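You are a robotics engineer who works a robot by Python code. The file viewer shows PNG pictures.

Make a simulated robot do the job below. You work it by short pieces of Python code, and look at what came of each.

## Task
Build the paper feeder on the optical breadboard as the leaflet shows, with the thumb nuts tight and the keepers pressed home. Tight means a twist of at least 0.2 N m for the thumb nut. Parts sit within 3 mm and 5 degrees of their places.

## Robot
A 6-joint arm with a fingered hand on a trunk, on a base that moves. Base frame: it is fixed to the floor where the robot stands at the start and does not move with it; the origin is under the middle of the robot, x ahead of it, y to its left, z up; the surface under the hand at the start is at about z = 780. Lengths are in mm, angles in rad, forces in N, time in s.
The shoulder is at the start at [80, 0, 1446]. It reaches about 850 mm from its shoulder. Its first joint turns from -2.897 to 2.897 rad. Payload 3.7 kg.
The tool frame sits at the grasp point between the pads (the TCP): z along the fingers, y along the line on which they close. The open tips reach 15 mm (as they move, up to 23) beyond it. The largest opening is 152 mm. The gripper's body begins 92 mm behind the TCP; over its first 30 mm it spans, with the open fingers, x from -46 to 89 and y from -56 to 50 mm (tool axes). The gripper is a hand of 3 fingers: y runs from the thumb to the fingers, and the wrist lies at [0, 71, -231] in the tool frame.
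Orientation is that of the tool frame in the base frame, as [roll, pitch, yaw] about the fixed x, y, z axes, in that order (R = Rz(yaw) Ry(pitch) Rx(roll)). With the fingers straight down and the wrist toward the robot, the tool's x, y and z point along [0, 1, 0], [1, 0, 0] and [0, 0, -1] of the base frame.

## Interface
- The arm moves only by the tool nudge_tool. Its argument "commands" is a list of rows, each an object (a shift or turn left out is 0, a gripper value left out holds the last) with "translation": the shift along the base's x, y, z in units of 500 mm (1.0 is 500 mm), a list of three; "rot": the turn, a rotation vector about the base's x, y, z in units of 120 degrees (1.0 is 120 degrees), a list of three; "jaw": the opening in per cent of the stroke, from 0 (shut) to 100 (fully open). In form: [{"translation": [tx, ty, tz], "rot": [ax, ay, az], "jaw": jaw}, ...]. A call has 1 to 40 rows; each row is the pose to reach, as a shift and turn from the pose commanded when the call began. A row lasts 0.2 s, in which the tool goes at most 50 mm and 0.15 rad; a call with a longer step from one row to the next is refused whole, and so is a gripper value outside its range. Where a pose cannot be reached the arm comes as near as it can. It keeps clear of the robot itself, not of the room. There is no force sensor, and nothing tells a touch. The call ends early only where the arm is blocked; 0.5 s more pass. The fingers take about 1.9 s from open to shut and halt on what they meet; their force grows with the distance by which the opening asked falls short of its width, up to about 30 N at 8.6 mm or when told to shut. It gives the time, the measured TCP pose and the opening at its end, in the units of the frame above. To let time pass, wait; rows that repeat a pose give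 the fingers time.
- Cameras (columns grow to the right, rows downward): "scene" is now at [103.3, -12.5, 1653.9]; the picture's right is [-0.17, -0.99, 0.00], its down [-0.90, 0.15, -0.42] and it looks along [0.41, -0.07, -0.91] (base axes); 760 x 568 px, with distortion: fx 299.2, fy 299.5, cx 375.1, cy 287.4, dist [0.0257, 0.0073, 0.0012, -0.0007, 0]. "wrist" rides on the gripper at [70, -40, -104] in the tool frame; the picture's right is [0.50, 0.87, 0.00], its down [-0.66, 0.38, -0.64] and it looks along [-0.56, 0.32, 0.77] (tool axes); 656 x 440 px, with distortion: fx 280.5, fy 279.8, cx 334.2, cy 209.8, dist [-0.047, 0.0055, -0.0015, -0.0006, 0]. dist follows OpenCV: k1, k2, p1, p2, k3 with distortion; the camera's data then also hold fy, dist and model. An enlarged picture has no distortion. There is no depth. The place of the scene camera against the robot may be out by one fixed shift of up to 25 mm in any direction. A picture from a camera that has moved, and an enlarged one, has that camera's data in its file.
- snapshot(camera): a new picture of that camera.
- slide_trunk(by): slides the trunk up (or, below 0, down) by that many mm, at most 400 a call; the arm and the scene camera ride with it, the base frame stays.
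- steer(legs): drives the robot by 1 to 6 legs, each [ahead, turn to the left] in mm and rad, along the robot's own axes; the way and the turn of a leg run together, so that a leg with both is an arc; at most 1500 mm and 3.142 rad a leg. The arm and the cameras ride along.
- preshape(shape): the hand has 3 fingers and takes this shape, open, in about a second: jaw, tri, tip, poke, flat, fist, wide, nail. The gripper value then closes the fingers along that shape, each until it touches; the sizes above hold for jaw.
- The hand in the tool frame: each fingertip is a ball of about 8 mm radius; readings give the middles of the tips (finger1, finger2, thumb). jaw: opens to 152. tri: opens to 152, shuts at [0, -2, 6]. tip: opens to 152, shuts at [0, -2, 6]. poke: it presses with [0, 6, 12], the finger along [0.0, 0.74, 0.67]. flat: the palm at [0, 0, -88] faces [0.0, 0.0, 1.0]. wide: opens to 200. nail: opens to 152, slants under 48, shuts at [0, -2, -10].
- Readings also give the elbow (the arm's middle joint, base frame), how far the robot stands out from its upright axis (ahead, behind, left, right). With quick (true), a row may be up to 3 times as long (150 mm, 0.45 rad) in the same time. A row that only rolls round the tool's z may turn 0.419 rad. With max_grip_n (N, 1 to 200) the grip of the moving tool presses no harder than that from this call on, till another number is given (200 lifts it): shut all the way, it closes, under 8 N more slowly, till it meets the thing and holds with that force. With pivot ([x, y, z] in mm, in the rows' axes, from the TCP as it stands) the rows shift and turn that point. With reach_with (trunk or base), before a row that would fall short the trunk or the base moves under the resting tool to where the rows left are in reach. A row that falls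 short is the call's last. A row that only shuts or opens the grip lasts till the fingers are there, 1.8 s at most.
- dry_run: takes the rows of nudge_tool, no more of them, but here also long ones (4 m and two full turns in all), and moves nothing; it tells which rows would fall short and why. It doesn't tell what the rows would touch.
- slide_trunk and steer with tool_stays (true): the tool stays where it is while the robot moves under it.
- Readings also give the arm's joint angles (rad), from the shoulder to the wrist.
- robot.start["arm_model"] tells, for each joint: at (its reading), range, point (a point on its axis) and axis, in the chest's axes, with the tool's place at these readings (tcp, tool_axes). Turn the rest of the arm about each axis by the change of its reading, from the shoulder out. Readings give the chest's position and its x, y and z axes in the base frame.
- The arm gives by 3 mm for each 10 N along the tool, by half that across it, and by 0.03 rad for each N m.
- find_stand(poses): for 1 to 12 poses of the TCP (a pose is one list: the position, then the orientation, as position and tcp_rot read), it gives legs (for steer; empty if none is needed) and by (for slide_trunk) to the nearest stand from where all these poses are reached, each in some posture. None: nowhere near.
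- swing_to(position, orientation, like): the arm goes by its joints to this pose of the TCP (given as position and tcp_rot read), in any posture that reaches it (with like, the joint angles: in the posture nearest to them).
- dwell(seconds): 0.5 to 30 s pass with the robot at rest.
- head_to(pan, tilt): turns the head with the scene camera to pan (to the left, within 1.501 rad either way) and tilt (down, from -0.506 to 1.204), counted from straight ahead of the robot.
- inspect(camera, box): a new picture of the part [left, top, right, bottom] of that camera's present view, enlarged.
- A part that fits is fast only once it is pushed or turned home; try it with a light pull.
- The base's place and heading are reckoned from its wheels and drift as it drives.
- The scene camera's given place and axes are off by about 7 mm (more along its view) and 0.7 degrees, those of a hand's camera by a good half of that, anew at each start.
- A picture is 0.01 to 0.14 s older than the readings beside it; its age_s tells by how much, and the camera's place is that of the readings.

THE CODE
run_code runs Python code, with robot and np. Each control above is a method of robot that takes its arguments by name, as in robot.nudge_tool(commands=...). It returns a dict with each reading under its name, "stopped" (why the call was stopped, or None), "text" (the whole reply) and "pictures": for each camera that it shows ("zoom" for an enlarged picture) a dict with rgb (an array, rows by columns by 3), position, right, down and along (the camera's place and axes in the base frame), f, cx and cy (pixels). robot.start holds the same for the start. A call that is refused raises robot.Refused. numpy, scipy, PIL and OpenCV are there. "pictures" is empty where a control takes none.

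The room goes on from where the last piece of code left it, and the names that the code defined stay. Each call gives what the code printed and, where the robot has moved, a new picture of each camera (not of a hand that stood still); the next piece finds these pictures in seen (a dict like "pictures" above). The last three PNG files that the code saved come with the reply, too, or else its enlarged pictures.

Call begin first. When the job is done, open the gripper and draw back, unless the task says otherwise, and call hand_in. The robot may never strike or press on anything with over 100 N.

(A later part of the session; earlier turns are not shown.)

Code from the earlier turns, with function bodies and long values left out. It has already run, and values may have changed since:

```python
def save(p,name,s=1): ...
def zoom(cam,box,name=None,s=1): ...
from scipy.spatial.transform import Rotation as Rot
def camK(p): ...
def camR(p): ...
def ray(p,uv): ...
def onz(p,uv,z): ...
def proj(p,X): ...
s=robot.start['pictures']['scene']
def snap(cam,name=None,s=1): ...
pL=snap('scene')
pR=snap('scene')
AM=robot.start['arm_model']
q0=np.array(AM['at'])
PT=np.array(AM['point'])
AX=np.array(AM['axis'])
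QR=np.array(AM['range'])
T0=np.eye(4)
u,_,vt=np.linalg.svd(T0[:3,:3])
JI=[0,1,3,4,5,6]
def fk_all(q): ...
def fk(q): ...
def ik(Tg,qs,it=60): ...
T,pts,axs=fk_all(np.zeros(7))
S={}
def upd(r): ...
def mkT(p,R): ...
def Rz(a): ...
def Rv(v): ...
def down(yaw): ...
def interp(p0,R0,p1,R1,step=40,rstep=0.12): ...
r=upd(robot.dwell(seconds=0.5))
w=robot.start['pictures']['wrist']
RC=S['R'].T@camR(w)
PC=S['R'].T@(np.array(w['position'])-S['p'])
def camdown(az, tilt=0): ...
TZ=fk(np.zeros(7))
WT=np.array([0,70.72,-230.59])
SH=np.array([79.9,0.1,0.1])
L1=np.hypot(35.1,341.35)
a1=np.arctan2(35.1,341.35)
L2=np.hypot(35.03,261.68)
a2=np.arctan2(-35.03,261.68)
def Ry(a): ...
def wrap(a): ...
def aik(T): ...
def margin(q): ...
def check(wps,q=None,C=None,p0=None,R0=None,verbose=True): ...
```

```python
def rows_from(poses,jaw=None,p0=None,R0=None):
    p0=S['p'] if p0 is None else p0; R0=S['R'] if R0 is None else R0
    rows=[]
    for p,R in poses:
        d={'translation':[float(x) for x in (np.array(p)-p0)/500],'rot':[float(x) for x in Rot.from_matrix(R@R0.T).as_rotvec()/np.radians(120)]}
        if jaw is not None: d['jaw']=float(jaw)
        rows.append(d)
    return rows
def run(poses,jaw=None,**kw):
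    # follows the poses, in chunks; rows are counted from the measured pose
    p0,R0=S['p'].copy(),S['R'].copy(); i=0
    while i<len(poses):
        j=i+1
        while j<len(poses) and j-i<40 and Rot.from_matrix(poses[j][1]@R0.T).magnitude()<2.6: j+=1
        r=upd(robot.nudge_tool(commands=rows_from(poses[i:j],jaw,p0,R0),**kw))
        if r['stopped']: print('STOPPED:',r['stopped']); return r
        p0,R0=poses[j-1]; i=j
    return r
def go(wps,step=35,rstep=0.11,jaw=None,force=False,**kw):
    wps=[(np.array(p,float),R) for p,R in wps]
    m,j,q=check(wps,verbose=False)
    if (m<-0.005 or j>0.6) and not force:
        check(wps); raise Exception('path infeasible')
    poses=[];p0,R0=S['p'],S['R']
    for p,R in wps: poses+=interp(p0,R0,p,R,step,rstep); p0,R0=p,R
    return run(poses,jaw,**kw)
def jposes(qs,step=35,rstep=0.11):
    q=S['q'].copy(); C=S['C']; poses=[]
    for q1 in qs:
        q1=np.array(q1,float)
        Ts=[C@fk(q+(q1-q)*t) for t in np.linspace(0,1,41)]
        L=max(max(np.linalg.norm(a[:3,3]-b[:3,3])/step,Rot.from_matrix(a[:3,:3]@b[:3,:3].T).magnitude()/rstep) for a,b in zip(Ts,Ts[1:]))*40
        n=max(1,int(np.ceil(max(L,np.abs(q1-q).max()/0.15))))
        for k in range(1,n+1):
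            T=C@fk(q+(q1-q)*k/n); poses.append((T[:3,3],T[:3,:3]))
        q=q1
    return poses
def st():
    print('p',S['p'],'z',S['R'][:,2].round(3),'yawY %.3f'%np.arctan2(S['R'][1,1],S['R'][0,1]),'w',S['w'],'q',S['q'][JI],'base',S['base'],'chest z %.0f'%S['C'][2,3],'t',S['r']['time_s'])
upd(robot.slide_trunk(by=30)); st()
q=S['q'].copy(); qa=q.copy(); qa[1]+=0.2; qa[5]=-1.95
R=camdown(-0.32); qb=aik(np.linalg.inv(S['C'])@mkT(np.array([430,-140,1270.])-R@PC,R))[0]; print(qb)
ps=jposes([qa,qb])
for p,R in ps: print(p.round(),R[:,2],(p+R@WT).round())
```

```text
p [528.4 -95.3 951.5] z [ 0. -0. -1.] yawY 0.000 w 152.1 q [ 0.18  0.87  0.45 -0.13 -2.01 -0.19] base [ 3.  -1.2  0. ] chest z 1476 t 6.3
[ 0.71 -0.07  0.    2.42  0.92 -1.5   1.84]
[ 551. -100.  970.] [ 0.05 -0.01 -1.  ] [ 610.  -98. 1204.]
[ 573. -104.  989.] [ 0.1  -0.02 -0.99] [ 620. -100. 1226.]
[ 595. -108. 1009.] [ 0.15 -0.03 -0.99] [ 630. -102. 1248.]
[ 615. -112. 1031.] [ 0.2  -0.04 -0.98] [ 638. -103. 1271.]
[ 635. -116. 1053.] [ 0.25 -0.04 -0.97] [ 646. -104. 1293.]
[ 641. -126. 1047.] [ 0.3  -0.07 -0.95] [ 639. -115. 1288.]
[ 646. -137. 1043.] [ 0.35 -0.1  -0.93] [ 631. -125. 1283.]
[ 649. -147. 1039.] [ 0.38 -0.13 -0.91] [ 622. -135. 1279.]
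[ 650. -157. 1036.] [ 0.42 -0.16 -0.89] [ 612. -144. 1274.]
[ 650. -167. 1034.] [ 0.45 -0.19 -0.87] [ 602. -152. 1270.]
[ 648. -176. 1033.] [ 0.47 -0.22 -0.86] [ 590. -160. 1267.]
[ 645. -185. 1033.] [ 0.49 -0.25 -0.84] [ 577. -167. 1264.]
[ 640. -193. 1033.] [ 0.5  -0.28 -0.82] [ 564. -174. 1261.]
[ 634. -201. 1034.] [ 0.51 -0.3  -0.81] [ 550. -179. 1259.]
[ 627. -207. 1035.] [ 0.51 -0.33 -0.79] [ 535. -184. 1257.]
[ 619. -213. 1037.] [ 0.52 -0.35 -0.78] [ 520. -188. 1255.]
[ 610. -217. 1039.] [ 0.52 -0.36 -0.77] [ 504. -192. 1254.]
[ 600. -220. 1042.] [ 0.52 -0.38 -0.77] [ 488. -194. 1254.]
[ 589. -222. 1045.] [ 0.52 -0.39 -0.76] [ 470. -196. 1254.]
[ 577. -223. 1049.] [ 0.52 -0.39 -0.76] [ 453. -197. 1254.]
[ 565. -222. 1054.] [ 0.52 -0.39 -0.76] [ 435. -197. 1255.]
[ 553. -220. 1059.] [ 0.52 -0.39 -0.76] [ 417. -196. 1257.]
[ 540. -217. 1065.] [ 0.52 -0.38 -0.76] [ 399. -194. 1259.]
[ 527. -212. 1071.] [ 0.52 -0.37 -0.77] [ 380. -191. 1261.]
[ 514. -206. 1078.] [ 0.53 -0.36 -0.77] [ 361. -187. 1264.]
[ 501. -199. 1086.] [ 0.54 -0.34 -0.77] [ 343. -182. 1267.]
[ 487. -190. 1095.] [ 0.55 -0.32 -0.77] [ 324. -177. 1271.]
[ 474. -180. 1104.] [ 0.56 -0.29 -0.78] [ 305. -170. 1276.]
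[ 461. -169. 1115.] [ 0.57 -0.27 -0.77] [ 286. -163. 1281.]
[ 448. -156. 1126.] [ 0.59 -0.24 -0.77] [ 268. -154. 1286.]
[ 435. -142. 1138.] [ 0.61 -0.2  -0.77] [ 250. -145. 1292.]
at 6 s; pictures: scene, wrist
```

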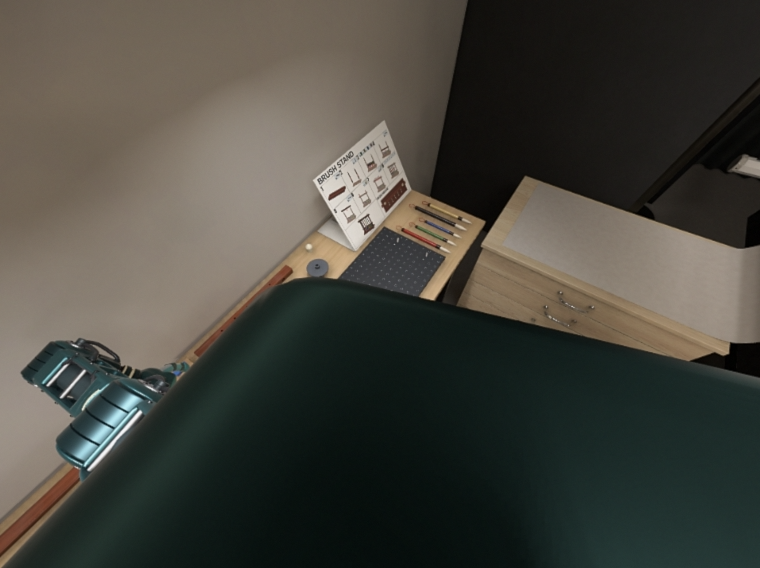

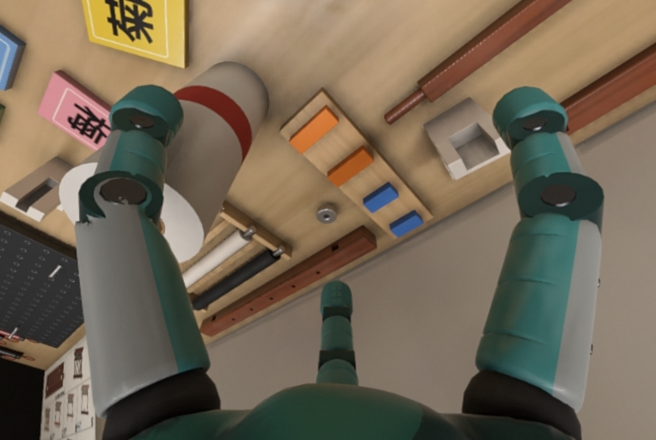

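```python
def tri(obs):
    A=np.zeros((3,3));b=np.zeros(3)
    for p,uv in obs:
        v=ray(p,uv);M=np.eye(3)-np.outer(v,v);A+=M;b+=M@np.array(p['position'])
    X=np.linalg.solve(A,b)
    return X,[float(np.linalg.norm(np.cross(X-np.array(p['position']),ray(p,uv)))).__round__(1) for p,uv in obs]
w1=seen['wrist']
print(tri([(w,(78,262)),(w1,(132,212)),(s,(409,269))]))
print('nut',tri([(w,(326,229)),(w1,(326,213)),(s,(419,250))]))
print('wall',onz(w1,(450,210),780),onz(w1,(620,115),780),onz(w1,(260,313),780))
```

```text
(array([ 447.58, -155.09,  957.77]), [6.1, 6.3, 11.4])
nut (array([ 608.46, -249.13,  768.97]), [4.2, 7.0, 11.2])
wall [ 733.79 -151.32  780.  ] [797.55  34.56 780.  ] [ 609.82 -517.3   780.  ]
at 6 s; pictures: none, as the robot has not moved
```

```python
HP=np.array([[73,42,6],[-73,42,6],[0,-84,6],[75,42,-45],[-75,42,-45],[0,-88,-45],[89,-56,-92],[89,0,-92],[89,-56,-122],[-46,-56,-92],[-46,50,-92],[46,50,-92],[0,0,-160],[0,71,-231]],float)
nW=np.array([0.947,-0.322,0])
def rep(ps):
    wall=min(743-((HP@R.T+p)@nW).max() for p,R in ps)
    roll=1e9
    for p,R in ps:
        P=HP@R.T+p; d=np.maximum(np.hypot(P[:,0]-448,P[:,1]+155)-40,0); h=np.maximum(P[:,2]-965,0); roll=min(roll,np.hypot(d,h).min())
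    print('wall',round(wall),'roll',round(roll),'zmin',round(min((HP@R.T+p)[:,2].min() for p,R in ps)))
q=S['q'].copy()
qa=q.copy(); qa[0]=0.1; qa[1]+=0.12; qa[5]=-1.99
qm=np.array([0.05,0.45,0,1.7,0,-1.9,0.2])
qm2=np.array([0.2,0.1,0,2.3,0.2,-1.7,0.7])
rep(jposes([qa])); rep(jposes([qa,qm,qm2,qb]))
for p,R in jposes([qa,qm,qm2,qb])[::2]: print(p.round(),R[:,2],(p+R@WT).round())
```

```text
wall 88 roll 29 zmin 961
wall 53 roll 29 zmin 961
[552. -87. 971.] [ 0.05 -0.01 -1.  ] [ 612.  -83. 1204.]
[ 598.  -65. 1010.] [ 0.14 -0.01 -0.99] [ 636.  -56. 1248.]
[ 628.  -63. 1013.] [ 0.31 -0.06 -0.95] [ 623.  -49. 1254.]
[ 648.  -60. 1027.] [ 0.48 -0.09 -0.87] [ 600.  -41. 1263.]
[ 655.  -56. 1052.] [ 0.62 -0.13 -0.77] [ 566.  -33. 1275.]
[ 649.  -50. 1085.] [ 0.74 -0.15 -0.65] [ 523.  -25. 1290.]
[ 631.  -58. 1113.] [ 0.82 -0.2  -0.54] [ 478.  -29. 1297.]
[ 608.  -79. 1133.] [ 0.85 -0.28 -0.45] [ 436.  -41. 1299.]
[ 578.  -95. 1155.] [ 0.86 -0.35 -0.38] [ 392.  -50. 1302.]
[ 543. -108. 1180.] [ 0.85 -0.42 -0.31] [ 346.  -54. 1309.]
[ 528. -126. 1172.] [ 0.81 -0.46 -0.37] [ 335.  -72. 1306.]
[ 512. -140. 1163.] [ 0.76 -0.48 -0.44] [ 323.  -87. 1303.]
[ 496. -149. 1155.] [ 0.71 -0.47 -0.52] [ 309. -102. 1301.]
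[ 479. -153. 1147.] [ 0.67 -0.44 -0.6 ] [ 295. -115. 1298.]
[ 464. -154. 1141.] [ 0.64 -0.38 -0.67] [ 280. -127. 1296.]
[ 449. -150. 1138.] [ 0.62 -0.3  -0.72] [ 265. -137. 1294.]
[ 435. -142. 1138.] [ 0.61 -0.2  -0.77] [ 250. -145. 1292.]
at 6 s; pictures: none, as the robot has not moved
```

```python
r=run(jposes([qa,qm,qm2,qb])); st(); print(ps[-1][0]); robot.head_to(pan=-0.32,tilt=1.0)
sv1=snap('wrist','a.png',1.8)
```

```text
p [ 435.2 -141.5 1140. ] z [ 0.61 -0.19 -0.77] yawY -2.301 w 152.1 q [ 0.71 -0.06  2.42  0.93 -1.51  1.84] base [ 3.  -1.2  0. ] chest z 1476 t 13.3
[ 435.27 -142.15 1138.25]
at 15 s; pictures: scene, wrist, a.png
```

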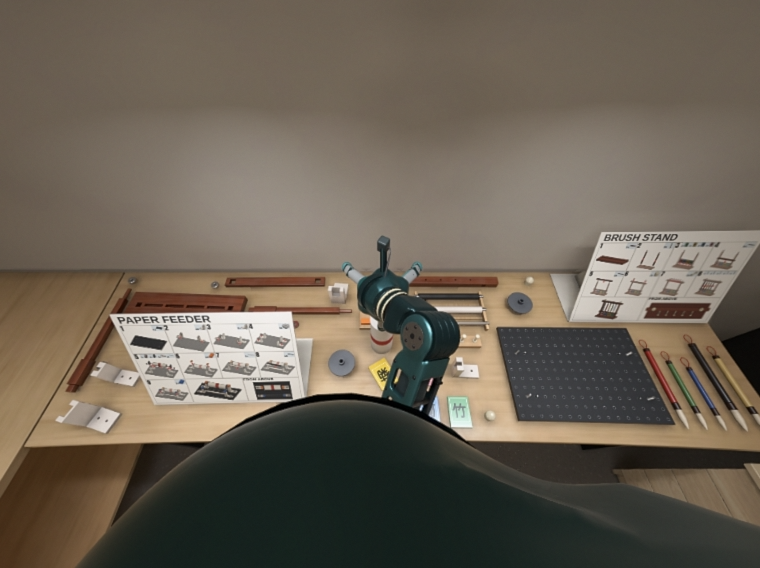

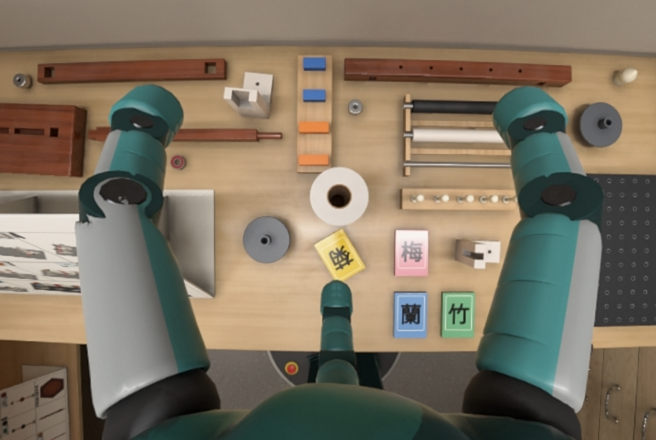

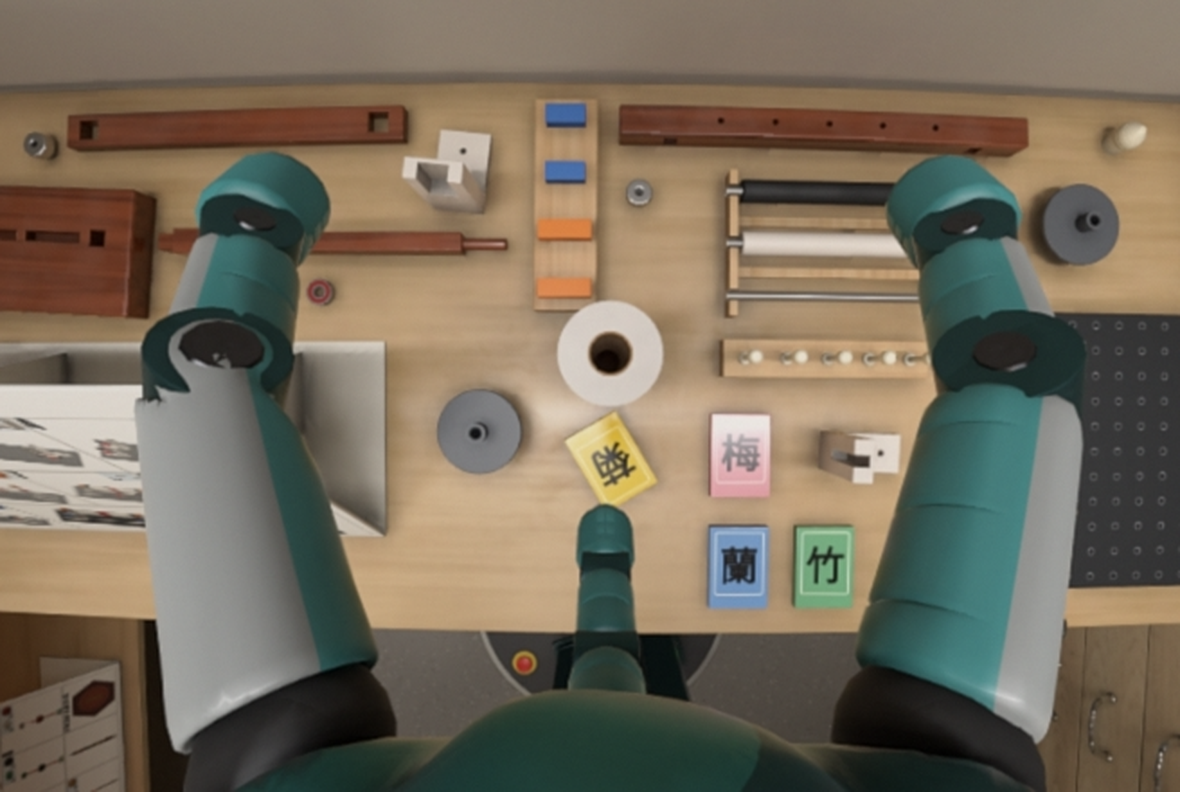

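```python
sc1=seen['scene']
a=zoom('scene',[190,345,310,410],'a.png',1.6)
b=zoom('scene',[130,340,210,405],'b.png',1.6)
```

```text
at 15 s; pictures: a.png, b.png
```

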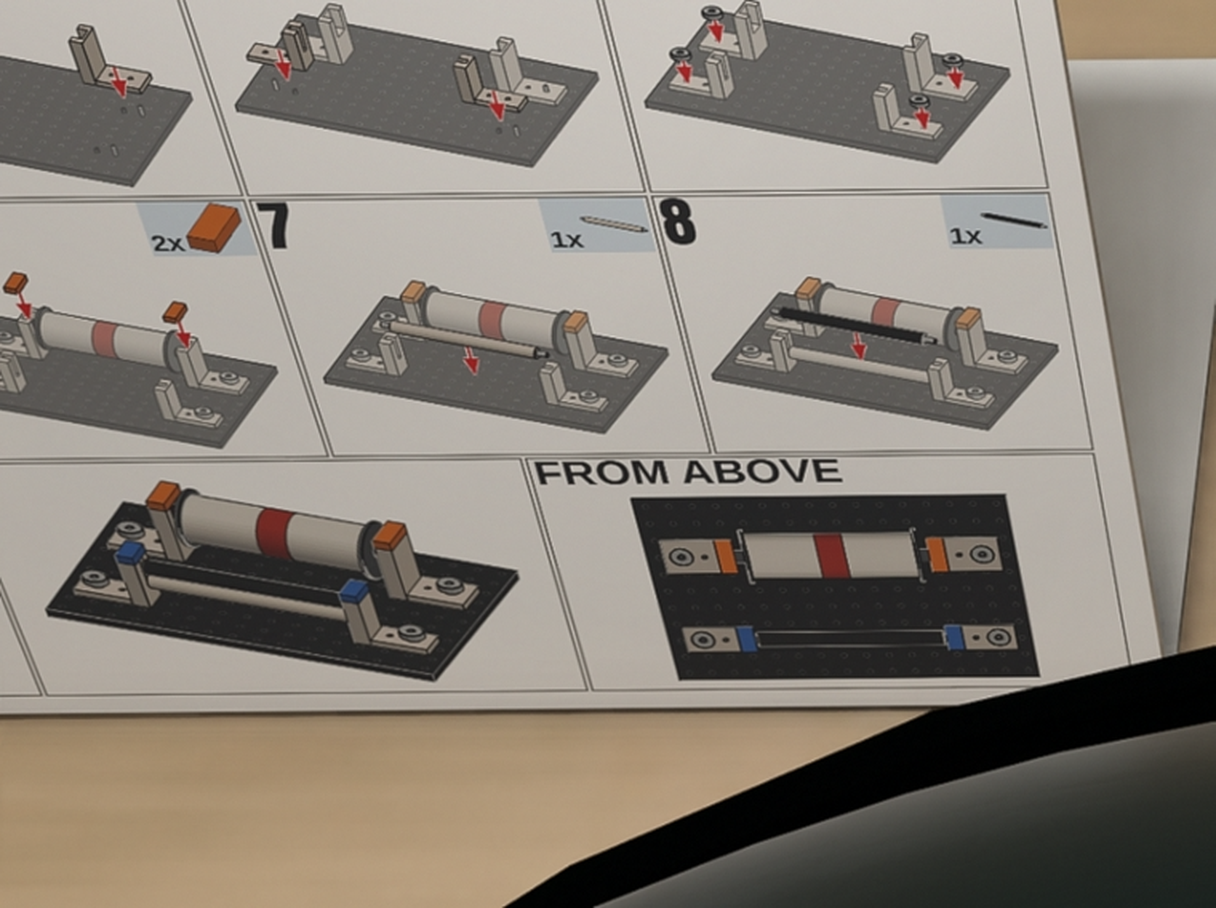

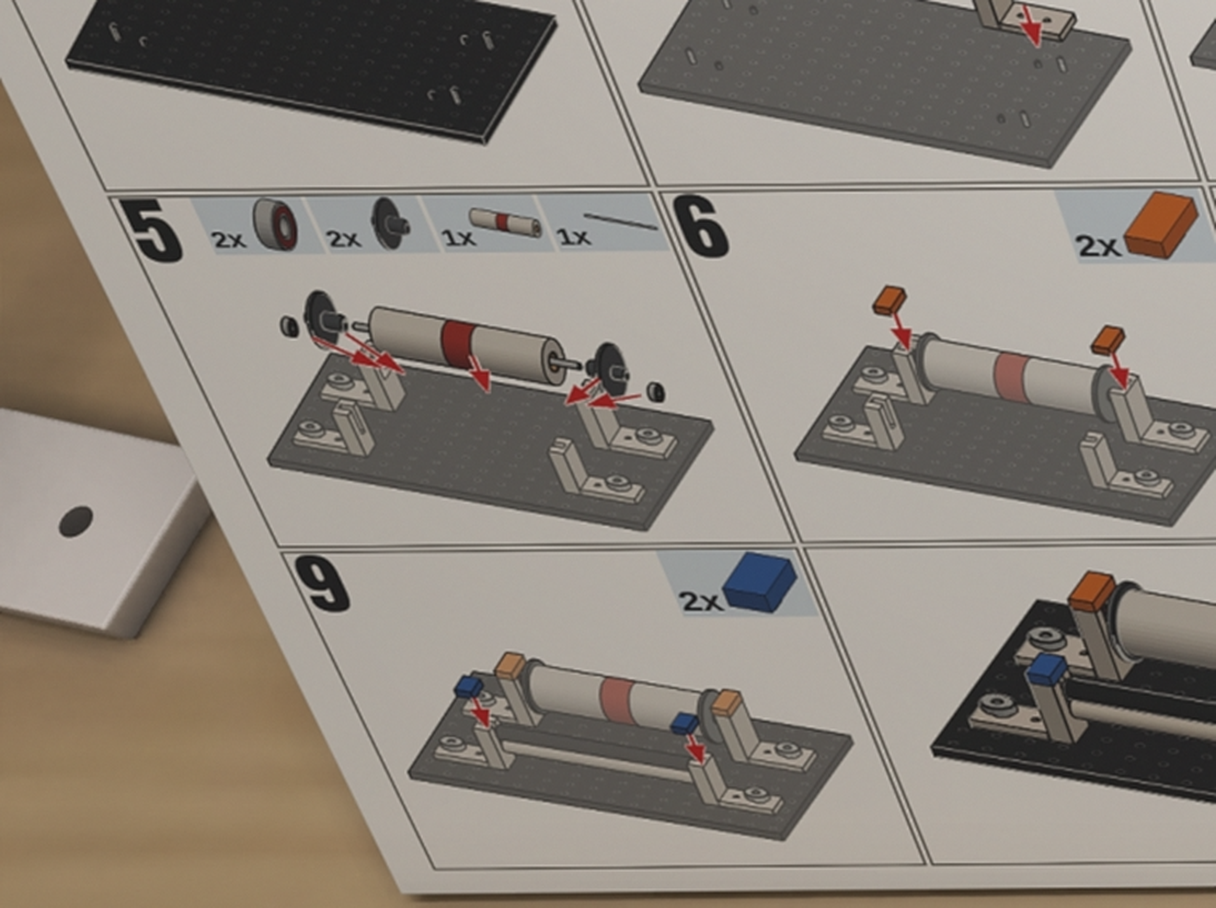

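```python
def campose(cp,az,tilt=0):
    R=camdown(az,tilt); return (np.array(cp,float)-R@PC,R)
for t in [-0.5,-0.8]:
    print(campose([430,-140,1270],-0.32,t)[1]@RC[:,2]); check([campose([430,-140,1200],-0.32,t)])
check([campose([430,-140,1200],-1.0,-0.8)])
check([campose([400,-140,1170],-0.32,-0.7)])
```

```text
[-0.46  0.15 -0.88]
wp [ 375. -122. 1082.] q [ 0.66  0.03  2.35  0.8  -1.9   2.15] marg 0.11 elbow [ 117.  -28. 1136.] wrist [ 279. -155. 1301.]
margin 0.11 jump 0.04
[-0.68  0.23 -0.7 ]
wp [ 344. -112. 1104.] q [ 0.62  0.2   2.3   0.85 -2.21  2.45] marg -0.20 elbow [ 163.  -59. 1148.] wrist [ 313. -166. 1337.]
margin -0.20 jump 0.05
wp [ 381.  -64. 1104.] q [ 0.35  0.13  2.4   0.32 -1.93  2.99] marg 0.02 elbow [ 155.  -27. 1142.] wrist [ 323.  -87. 1337.]
margin 0.02 jump 0.07
wp [ 323. -115. 1066.] q [ 0.71  0.02  2.34  0.81 -2.08  2.22] marg -0.07 elbow [ 112.  -26. 1135.] wrist [ 271. -162. 1296.]
margin -0.07 jump 0.05
at 15 s; pictures: none, as the robot has not moved
```

```python
go([campose([430,-140,1230],-0.9,-0.7)]); st(); a=snap('wrist','a.png',1.8)
```

```text
p [ 378.4  -76.8 1124.5] z [-0.01 -0.01 -1.  ] yawY -2.995 w 152.1 q [ 0.36  0.16  2.48  0.34 -1.99  2.88] base [ 3.  -1.2  0. ] chest z 1476 t 17.3
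at 17 s; pictures: scene, wrist, a.png
```

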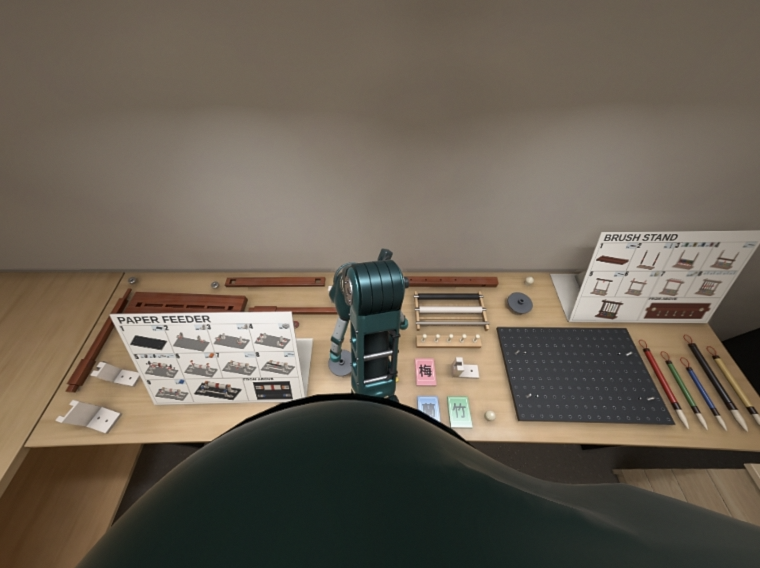

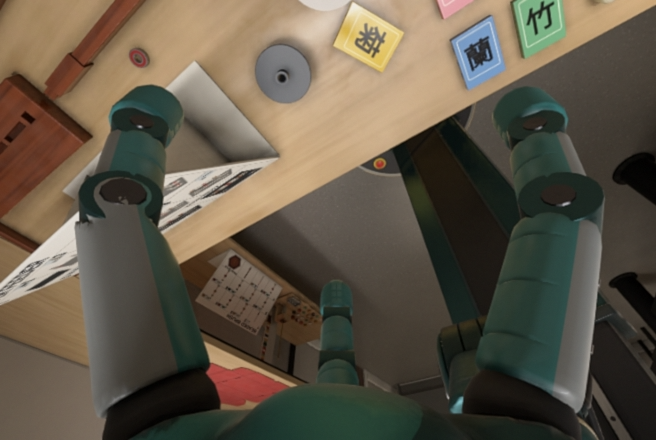

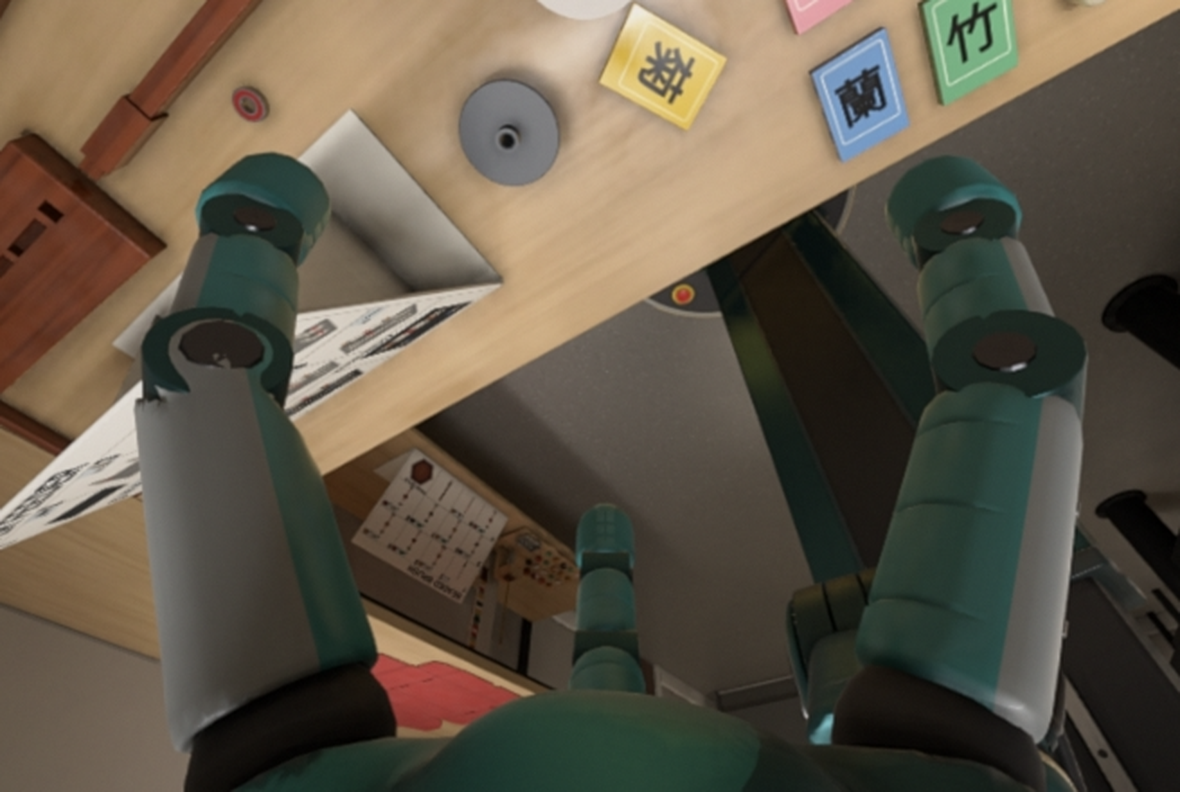

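```python
go([campose([430,-140,1270],-0.32,0)]); st()
def jaw(j,n=1,**kw):
    r=upd(robot.nudge_tool(commands=[{'jaw':float(j)}]*n,**kw)); return r
FT={}
for sh in ['jaw','tri','tip','nail']:
    r=upd(robot.preshape(shape=sh)); print(sh,r['width'],r['fingertips']); FT[sh]=[]
    for j in [75,50,35,25,18,12,6,0]:
        r=jaw(j); FT[sh].append((j,r['width'],r['fingertips'])); print('  ',j,r['width'],r['fingertips'])
        if j==18: snap('wrist',sh+'.png')
```

```text
p [ 434.7 -142.9 1139.4] z [ 0.62 -0.19 -0.76] yawY -2.304 w 152.1 q [ 0.72 -0.07  2.42  0.94 -1.5   1.83] base [ 3.  -1.2  0. ] chest z 1476 t 19.6
jaw 152.1 [[73.2, 42.4, 6.2], [-73.4, 42.0, 6.3], [-0.5, -84.3, 5.2]]
   75 110.7 [[54.2, 31.3, 6.6], [-53.8, 31.4, 6.2], [-0.2, -64.8, 6.7]]
   50 75.3 [[39.7, 23.0, 6.2], [-39.9, 22.9, 6.0], [0.5, -45.8, 5.7]]
   35 51.1 [[29.2, 17.2, 6.1], [-28.7, 17.5, 5.5], [0.4, -34.6, 5.9]]
   25 38.1 [[23.2, 12.8, 7.2], [-22.9, 13.2, 5.7], [-0.3, -27.6, 5.8]]
   18 25.2 [[12.7, 7.2, 3.2], [-12.9, 6.5, 2.9], [-0.3, -15.7, 3.9]]
   12 17.7 [[11.8, 6.7, 4.7], [-11.4, 7.4, 5.3], [-0.2, -16.6, 5.2]]
   6 8.7 [[9.3, 5.4, 5.8], [-9.6, 6.2, 6.1], [0.8, -11.7, 6.2]]
   0 0.0 [[4.6, 3.1, 5.7], [-6.0, 3.3, 5.4], [-0.7, -5.4, 5.6]]
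tri 143.0 [[66.4, 37.7, 8.9], [-69.9, 40.0, 7.9], [1.1, -78.4, 9.5]]
   75 111.5 [[56.0, 31.7, 6.4], [-54.8, 31.8, 5.6], [0.2, -65.6, 5.7]]
   50 74.9 [[39.3, 23.7, 6.3], [-39.4, 22.4, 6.1], [0.2, -45.3, 6.6]]
   35 54.1 [[31.1, 17.1, 5.0], [-29.3, 16.5, 5.9], [0.5, -34.8, 6.2]]
   25 38.2 [[22.0, 13.2, 5.2], [-22.8, 13.7, 5.9], [0.1, -26.9, 5.7]]
   18 26.5 [[18.0, 9.9, 5.6], [-17.9, 10.5, 6.6], [0.3, -21.3, 6.3]]
   12 17.4 [[12.9, 8.4, 5.2], [-13.9, 7.1, 4.9], [-0.2, -16.4, 5.1]]
   6 10.2 [[8.4, 4.4, 3.8], [-7.3, 4.6, 5.1], [0.0, -10.8, 4.8]]
   0 0.0 [[6.6, 4.9, 5.4], [-6.6, 3.5, 5.6], [0.2, -6.5, 5.1]]
tip 139.9 [[68.6, 39.7, 8.0], [-70.9, 40.1, 8.3], [0.5, -79.7, 8.7]]
   75 109.4 [[53.4, 30.6, 6.6], [-54.7, 30.5, 7.3], [0.0, -64.9, 6.6]]
   50 74.8 [[39.6, 23.0, 6.2], [-39.1, 23.0, 5.7], [0.3, -46.6, 6.3]]
   35 50.2 [[27.5, 15.8, 4.7], [-26.8, 15.7, 5.8], [-0.2, -33.2, 5.3]]
   25 38.2 [[22.7, 13.0, 4.9], [-22.2, 12.9, 4.6], [0.3, -26.1, 6.2]]
   18 26.4 [[19.4, 11.7, 5.8], [-19.5, 10.3, 6.4], [-0.3, -21.2, 5.1]]
   12 19.3 [[14.9, 8.2, 4.3], [-13.5, 7.8, 5.8], [0.2, -17.0, 6.6]]
   6 8.3 [[11.8, 5.6, 5.7], [-10.3, 5.7, 6.3], [-0.6, -12.7, 6.5]]
   0 0.2 [[6.3, 2.5, 7.5], [-6.5, 2.8, 5.8], [0.1, -5.4, 6.6]]
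nail 139.8 [[66.8, 38.9, 9.0], [-66.1, 38.0, 8.6], [0.3, -78.8, 7.9]]
   75 111.4 [[56.1, 31.2, 6.5], [-55.3, 32.7, 5.4], [-0.4, -66.0, 6.1]]
   50 75.1 [[40.0, 23.5, 6.2], [-38.7, 22.3, 5.8], [0.5, -46.6, 6.4]]
   35 51.5 [[28.4, 17.0, -7.0], [-28.6, 16.8, -8.0], [0.2, -34.4, -6.8]]
   25 39.0 [[24.4, 13.8, -9.7], [-23.9, 14.8, -9.5], [0.5, -26.8, -10.3]]
   18 26.0 [[18.0, 9.8, -10.5], [-17.9, 9.9, -11.5], [-0.3, -22.0, -10.7]]
   12 18.0 [[14.1, 7.5, -12.2], [-15.1, 7.8, -9.8], [0.2, -17.3, -10.1]]
   6 8.9 [[9.1, 5.1, -11.8], [-9.2, 5.6, -10.7], [-0.2, -11.8, -11.9]]
   0 0.0 [[5.8, 4.8, -10.5], [-6.5, 4.5, -9.6], [0.0, -6.5, -10.2]]
at 61 s; pictures: scene, wrist, tri.png, tip.png, nail.png
```

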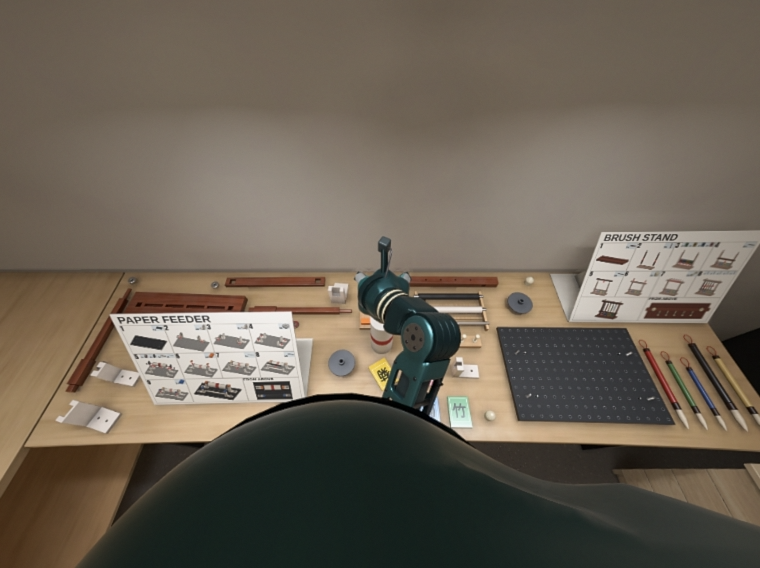

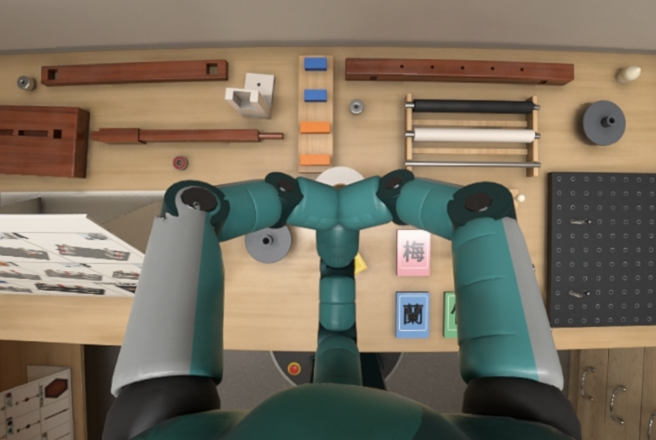

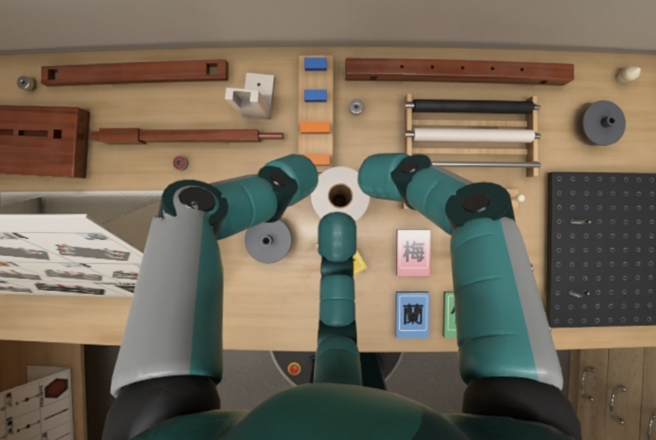

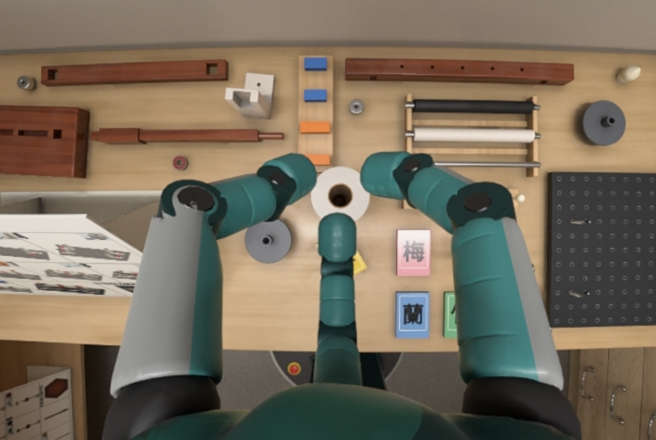

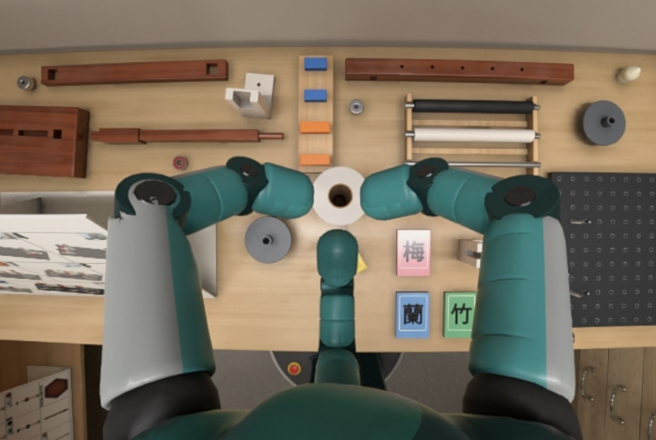

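```python
upd(robot.preshape(shape='jaw')); jaw(100)
TH=-0.328
def toT(P): return Rz(-TH)@np.array(P,float)
def fromT(P): return Rz(TH)@np.array(P,float)
for n,uv,z in [('tallA',(247,96),850),('nut3',(355,107),790),('bear',(178,162),785),('fl1',(266,240),800),('roll',(339,196),960),('shortA',(474,252),840),('fl2',(600,124),800),('nut2',(22,81),790),('edge1',(240,350),780),('edge2',(470,351),780),('wall1',(240,46),780),('wall2',(470,48),780),('leafbaseR',(214,190),780),('leafbaseR2',(214,297),780)]:
    print(n,toT(onz(sv1,uv,z)).round())
print('leaf top R',toT(tri([(s,(317,247)),(sv1,(88,214))])[0]))
print('leaf top L',toT(onz(s,(144,226),1060)),toT(onz(s,(317,247),1060)),toT(onz(s,(182,320),780)))
pp=campose(fromT([430,330,1330]),0.4,0.25); check([pp])
```

```text
tallA [624. 141. 850.]
nut3 [631. -27. 790.]
bear [533. 282. 785.]
fl1 [400. 120. 800.]
roll [468.   1. 960.]
shortA [ 389. -212.  840.]
fl2 [ 609. -459.  800.]
nut2 [679. 578. 790.]
edge1 [199. 171. 780.]
edge2 [ 201. -241.  780.]
wall1 [743. 178. 780.]
wall2 [ 746. -234.  780.]
leafbaseR [484. 219. 780.]
leafbaseR2 [294. 218. 780.]
leaf top R [ 450.31  211.88 1053.3 ]
leaf top L [ 443.06  630.32 1060.  ] [ 452.82  215.39 1060.  ] [299.61 645.18 780.  ]
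wp [ 549.  188. 1204.] q [-0.17  0.18  2.19  0.88 -1.24  1.76] marg 0.11 elbow [ 176.   17. 1147.] wrist [ 381.   51. 1309.]
margin 0.11 jump 0.04
at 62 s; pictures: scene, wrist
```

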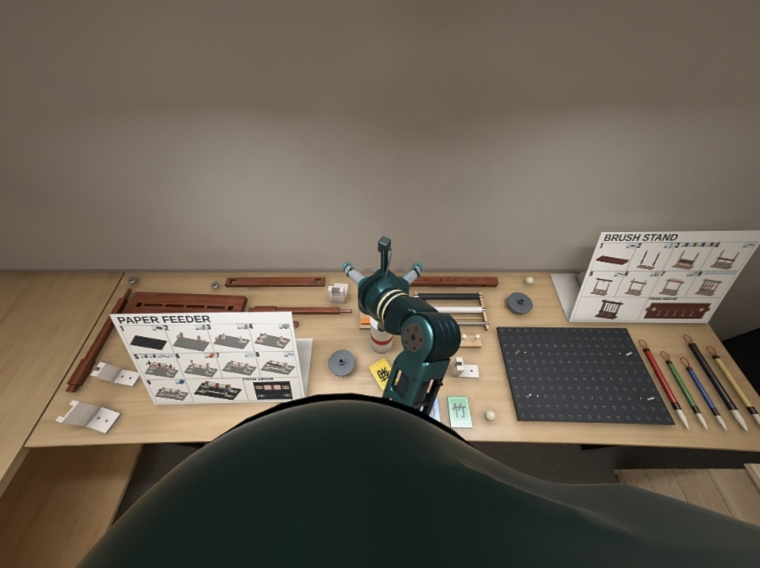

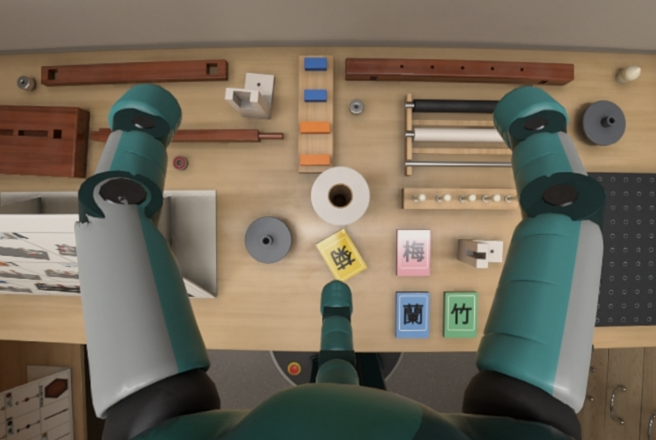

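```python
pp=campose(fromT([540,380,1330]),0.6,0.15); check([pp]); go([pp]); st(); sv2=snap('wrist','a.png',1.8)
```

```text
wp [ 655.  200. 1201.] q [-0.08  0.57  1.61  1.09 -1.38  1.54] marg 0.15 elbow [ 293.   18. 1207.] wrist [ 527.   38. 1327.]
margin 0.15 jump 0.06
p [ 657.2  201.  1200.8] z [ 0.62  0.42 -0.66] yawY -1.340 w 151.7 q [-0.09  0.58  1.59  1.08 -1.38  1.54] base [ 3.  -1.2  0. ] chest z 1476 t 65.4
at 65 s; pictures: scene, wrist, a.png
```

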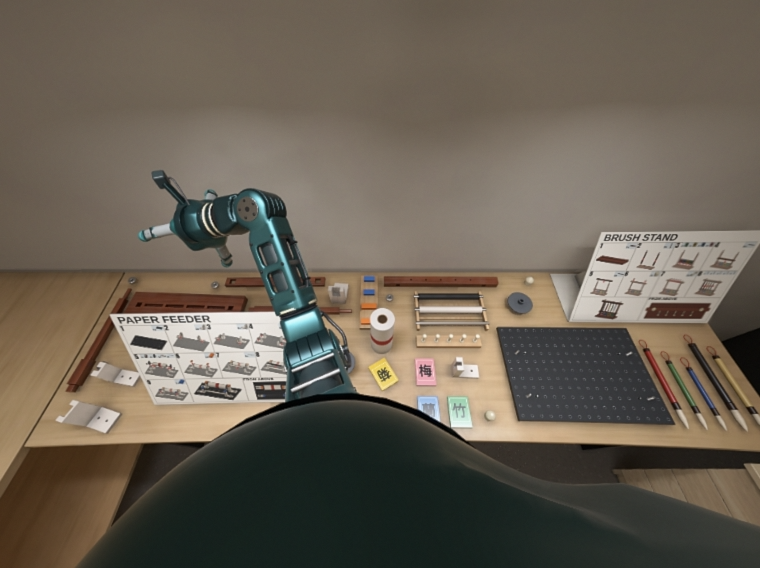

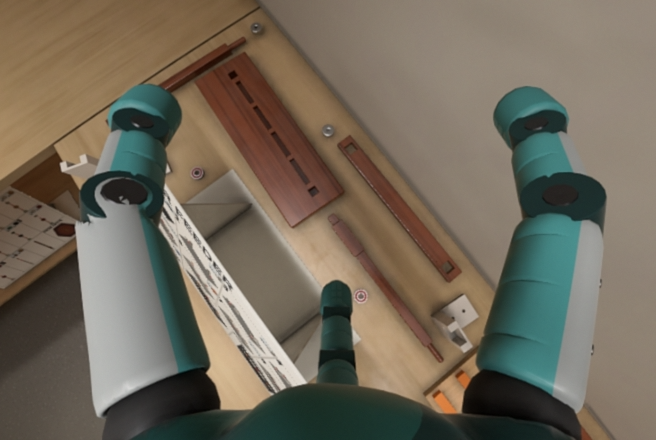

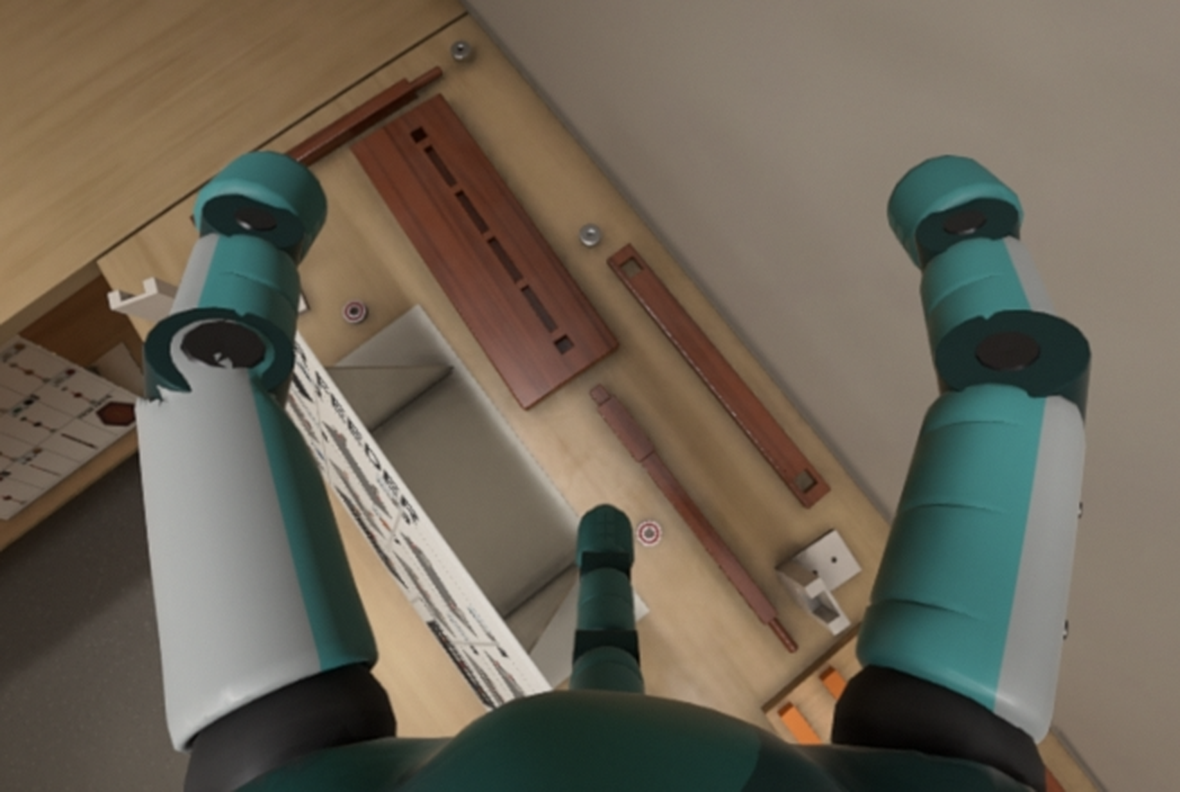

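```python
sc2=seen['scene']
print('bear2',toT(onz(sv2,(197,173),786)).round(),'nut1',toT(onz(sv2,(256,28),792)).round(),'nut2',toT(onz(sv2,(328,131),792)).round(),'bear1',toT(onz(sv2,(361,296),786)).round(),'leaf foot',toT(onz(sv2,(231,169),780)).round())
a=zoom('scene',[320,265,420,340],'a.png',1.5)
b=zoom('scene',[470,265,570,340],'b.png',1.5)
```

```text
bear2 [419. 671. 786.] nut1 [700. 869. 792.] nut2 [681. 581. 792.] bear1 [535. 283. 786.] leaf foot [478. 639. 780.]
at 65 s; pictures: a.png, b.png
```

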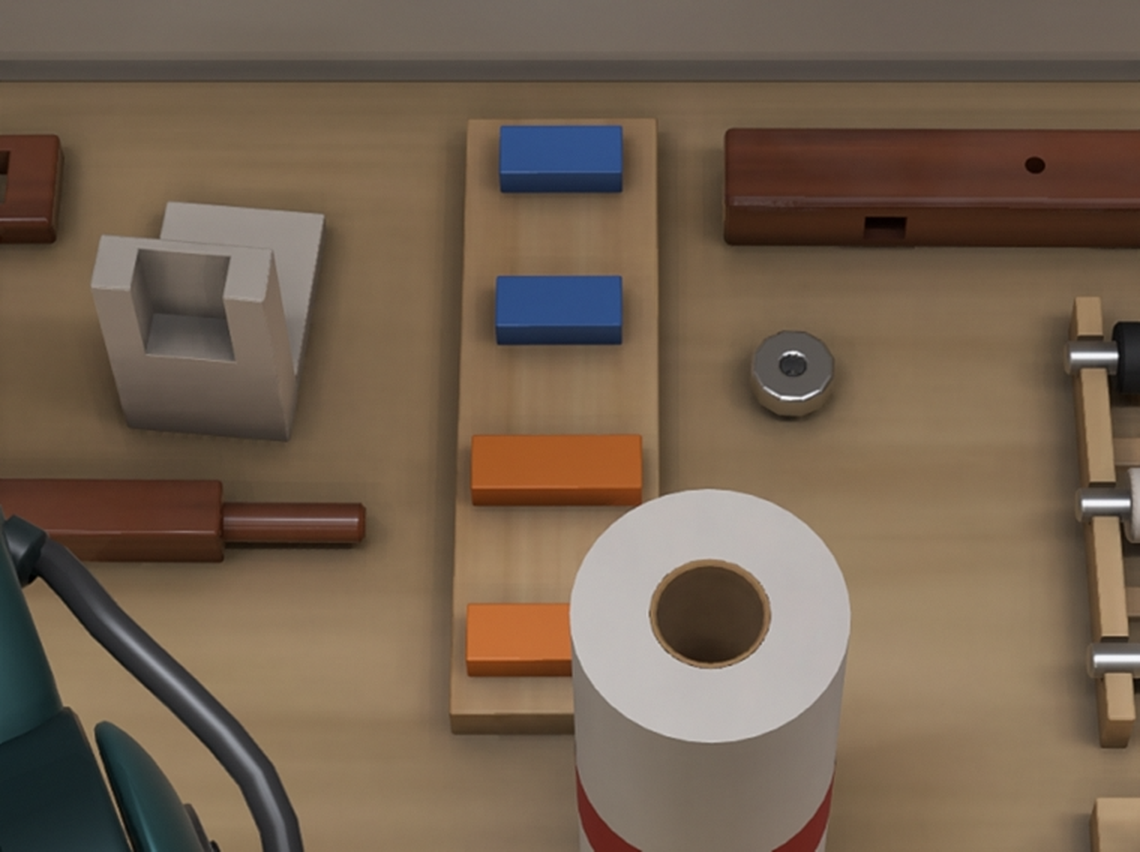

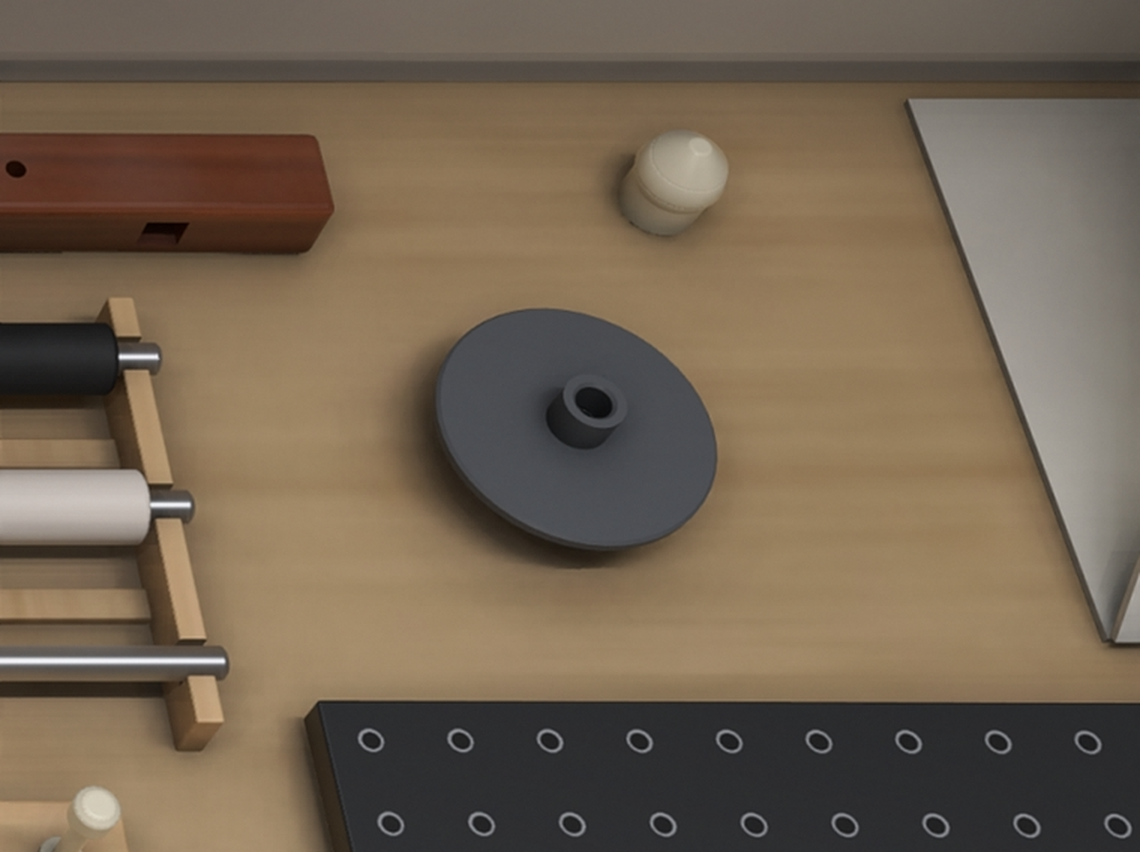

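```python
p1=campose(fromT([430,0,1300]),-0.32,0); p2=campose(fromT([480,-480,1330]),-1.3,0.2); check([p1,p2]); go([p1,p2]); st(); sv3=snap('wrist','a.png',1.8)
```

```text
wp [ 412. -141. 1168.] q [ 0.78 -0.04  2.54  0.97 -1.63  1.93] marg 0.02 elbow [  95.  -14. 1133.] wrist [ 227. -144. 1322.]
wp [ 308. -640. 1202.] q [ 1.33  0.63  1.45  0.79 -0.96  1.69] marg 0.03 elbow [ 136. -223. 1221.] wrist [ 195. -461. 1318.]
margin 0.02 jump 0.07
p [ 307.7 -641.2 1202.7] z [ 0.21 -0.75 -0.62] yawY 3.076 w 151.7 q [ 1.33  0.64  1.44  0.8  -0.97  1.67] base [ 3.  -1.2  0. ] chest z 1476 t 71.6
at 72 s; pictures: scene, wrist, a.png
```

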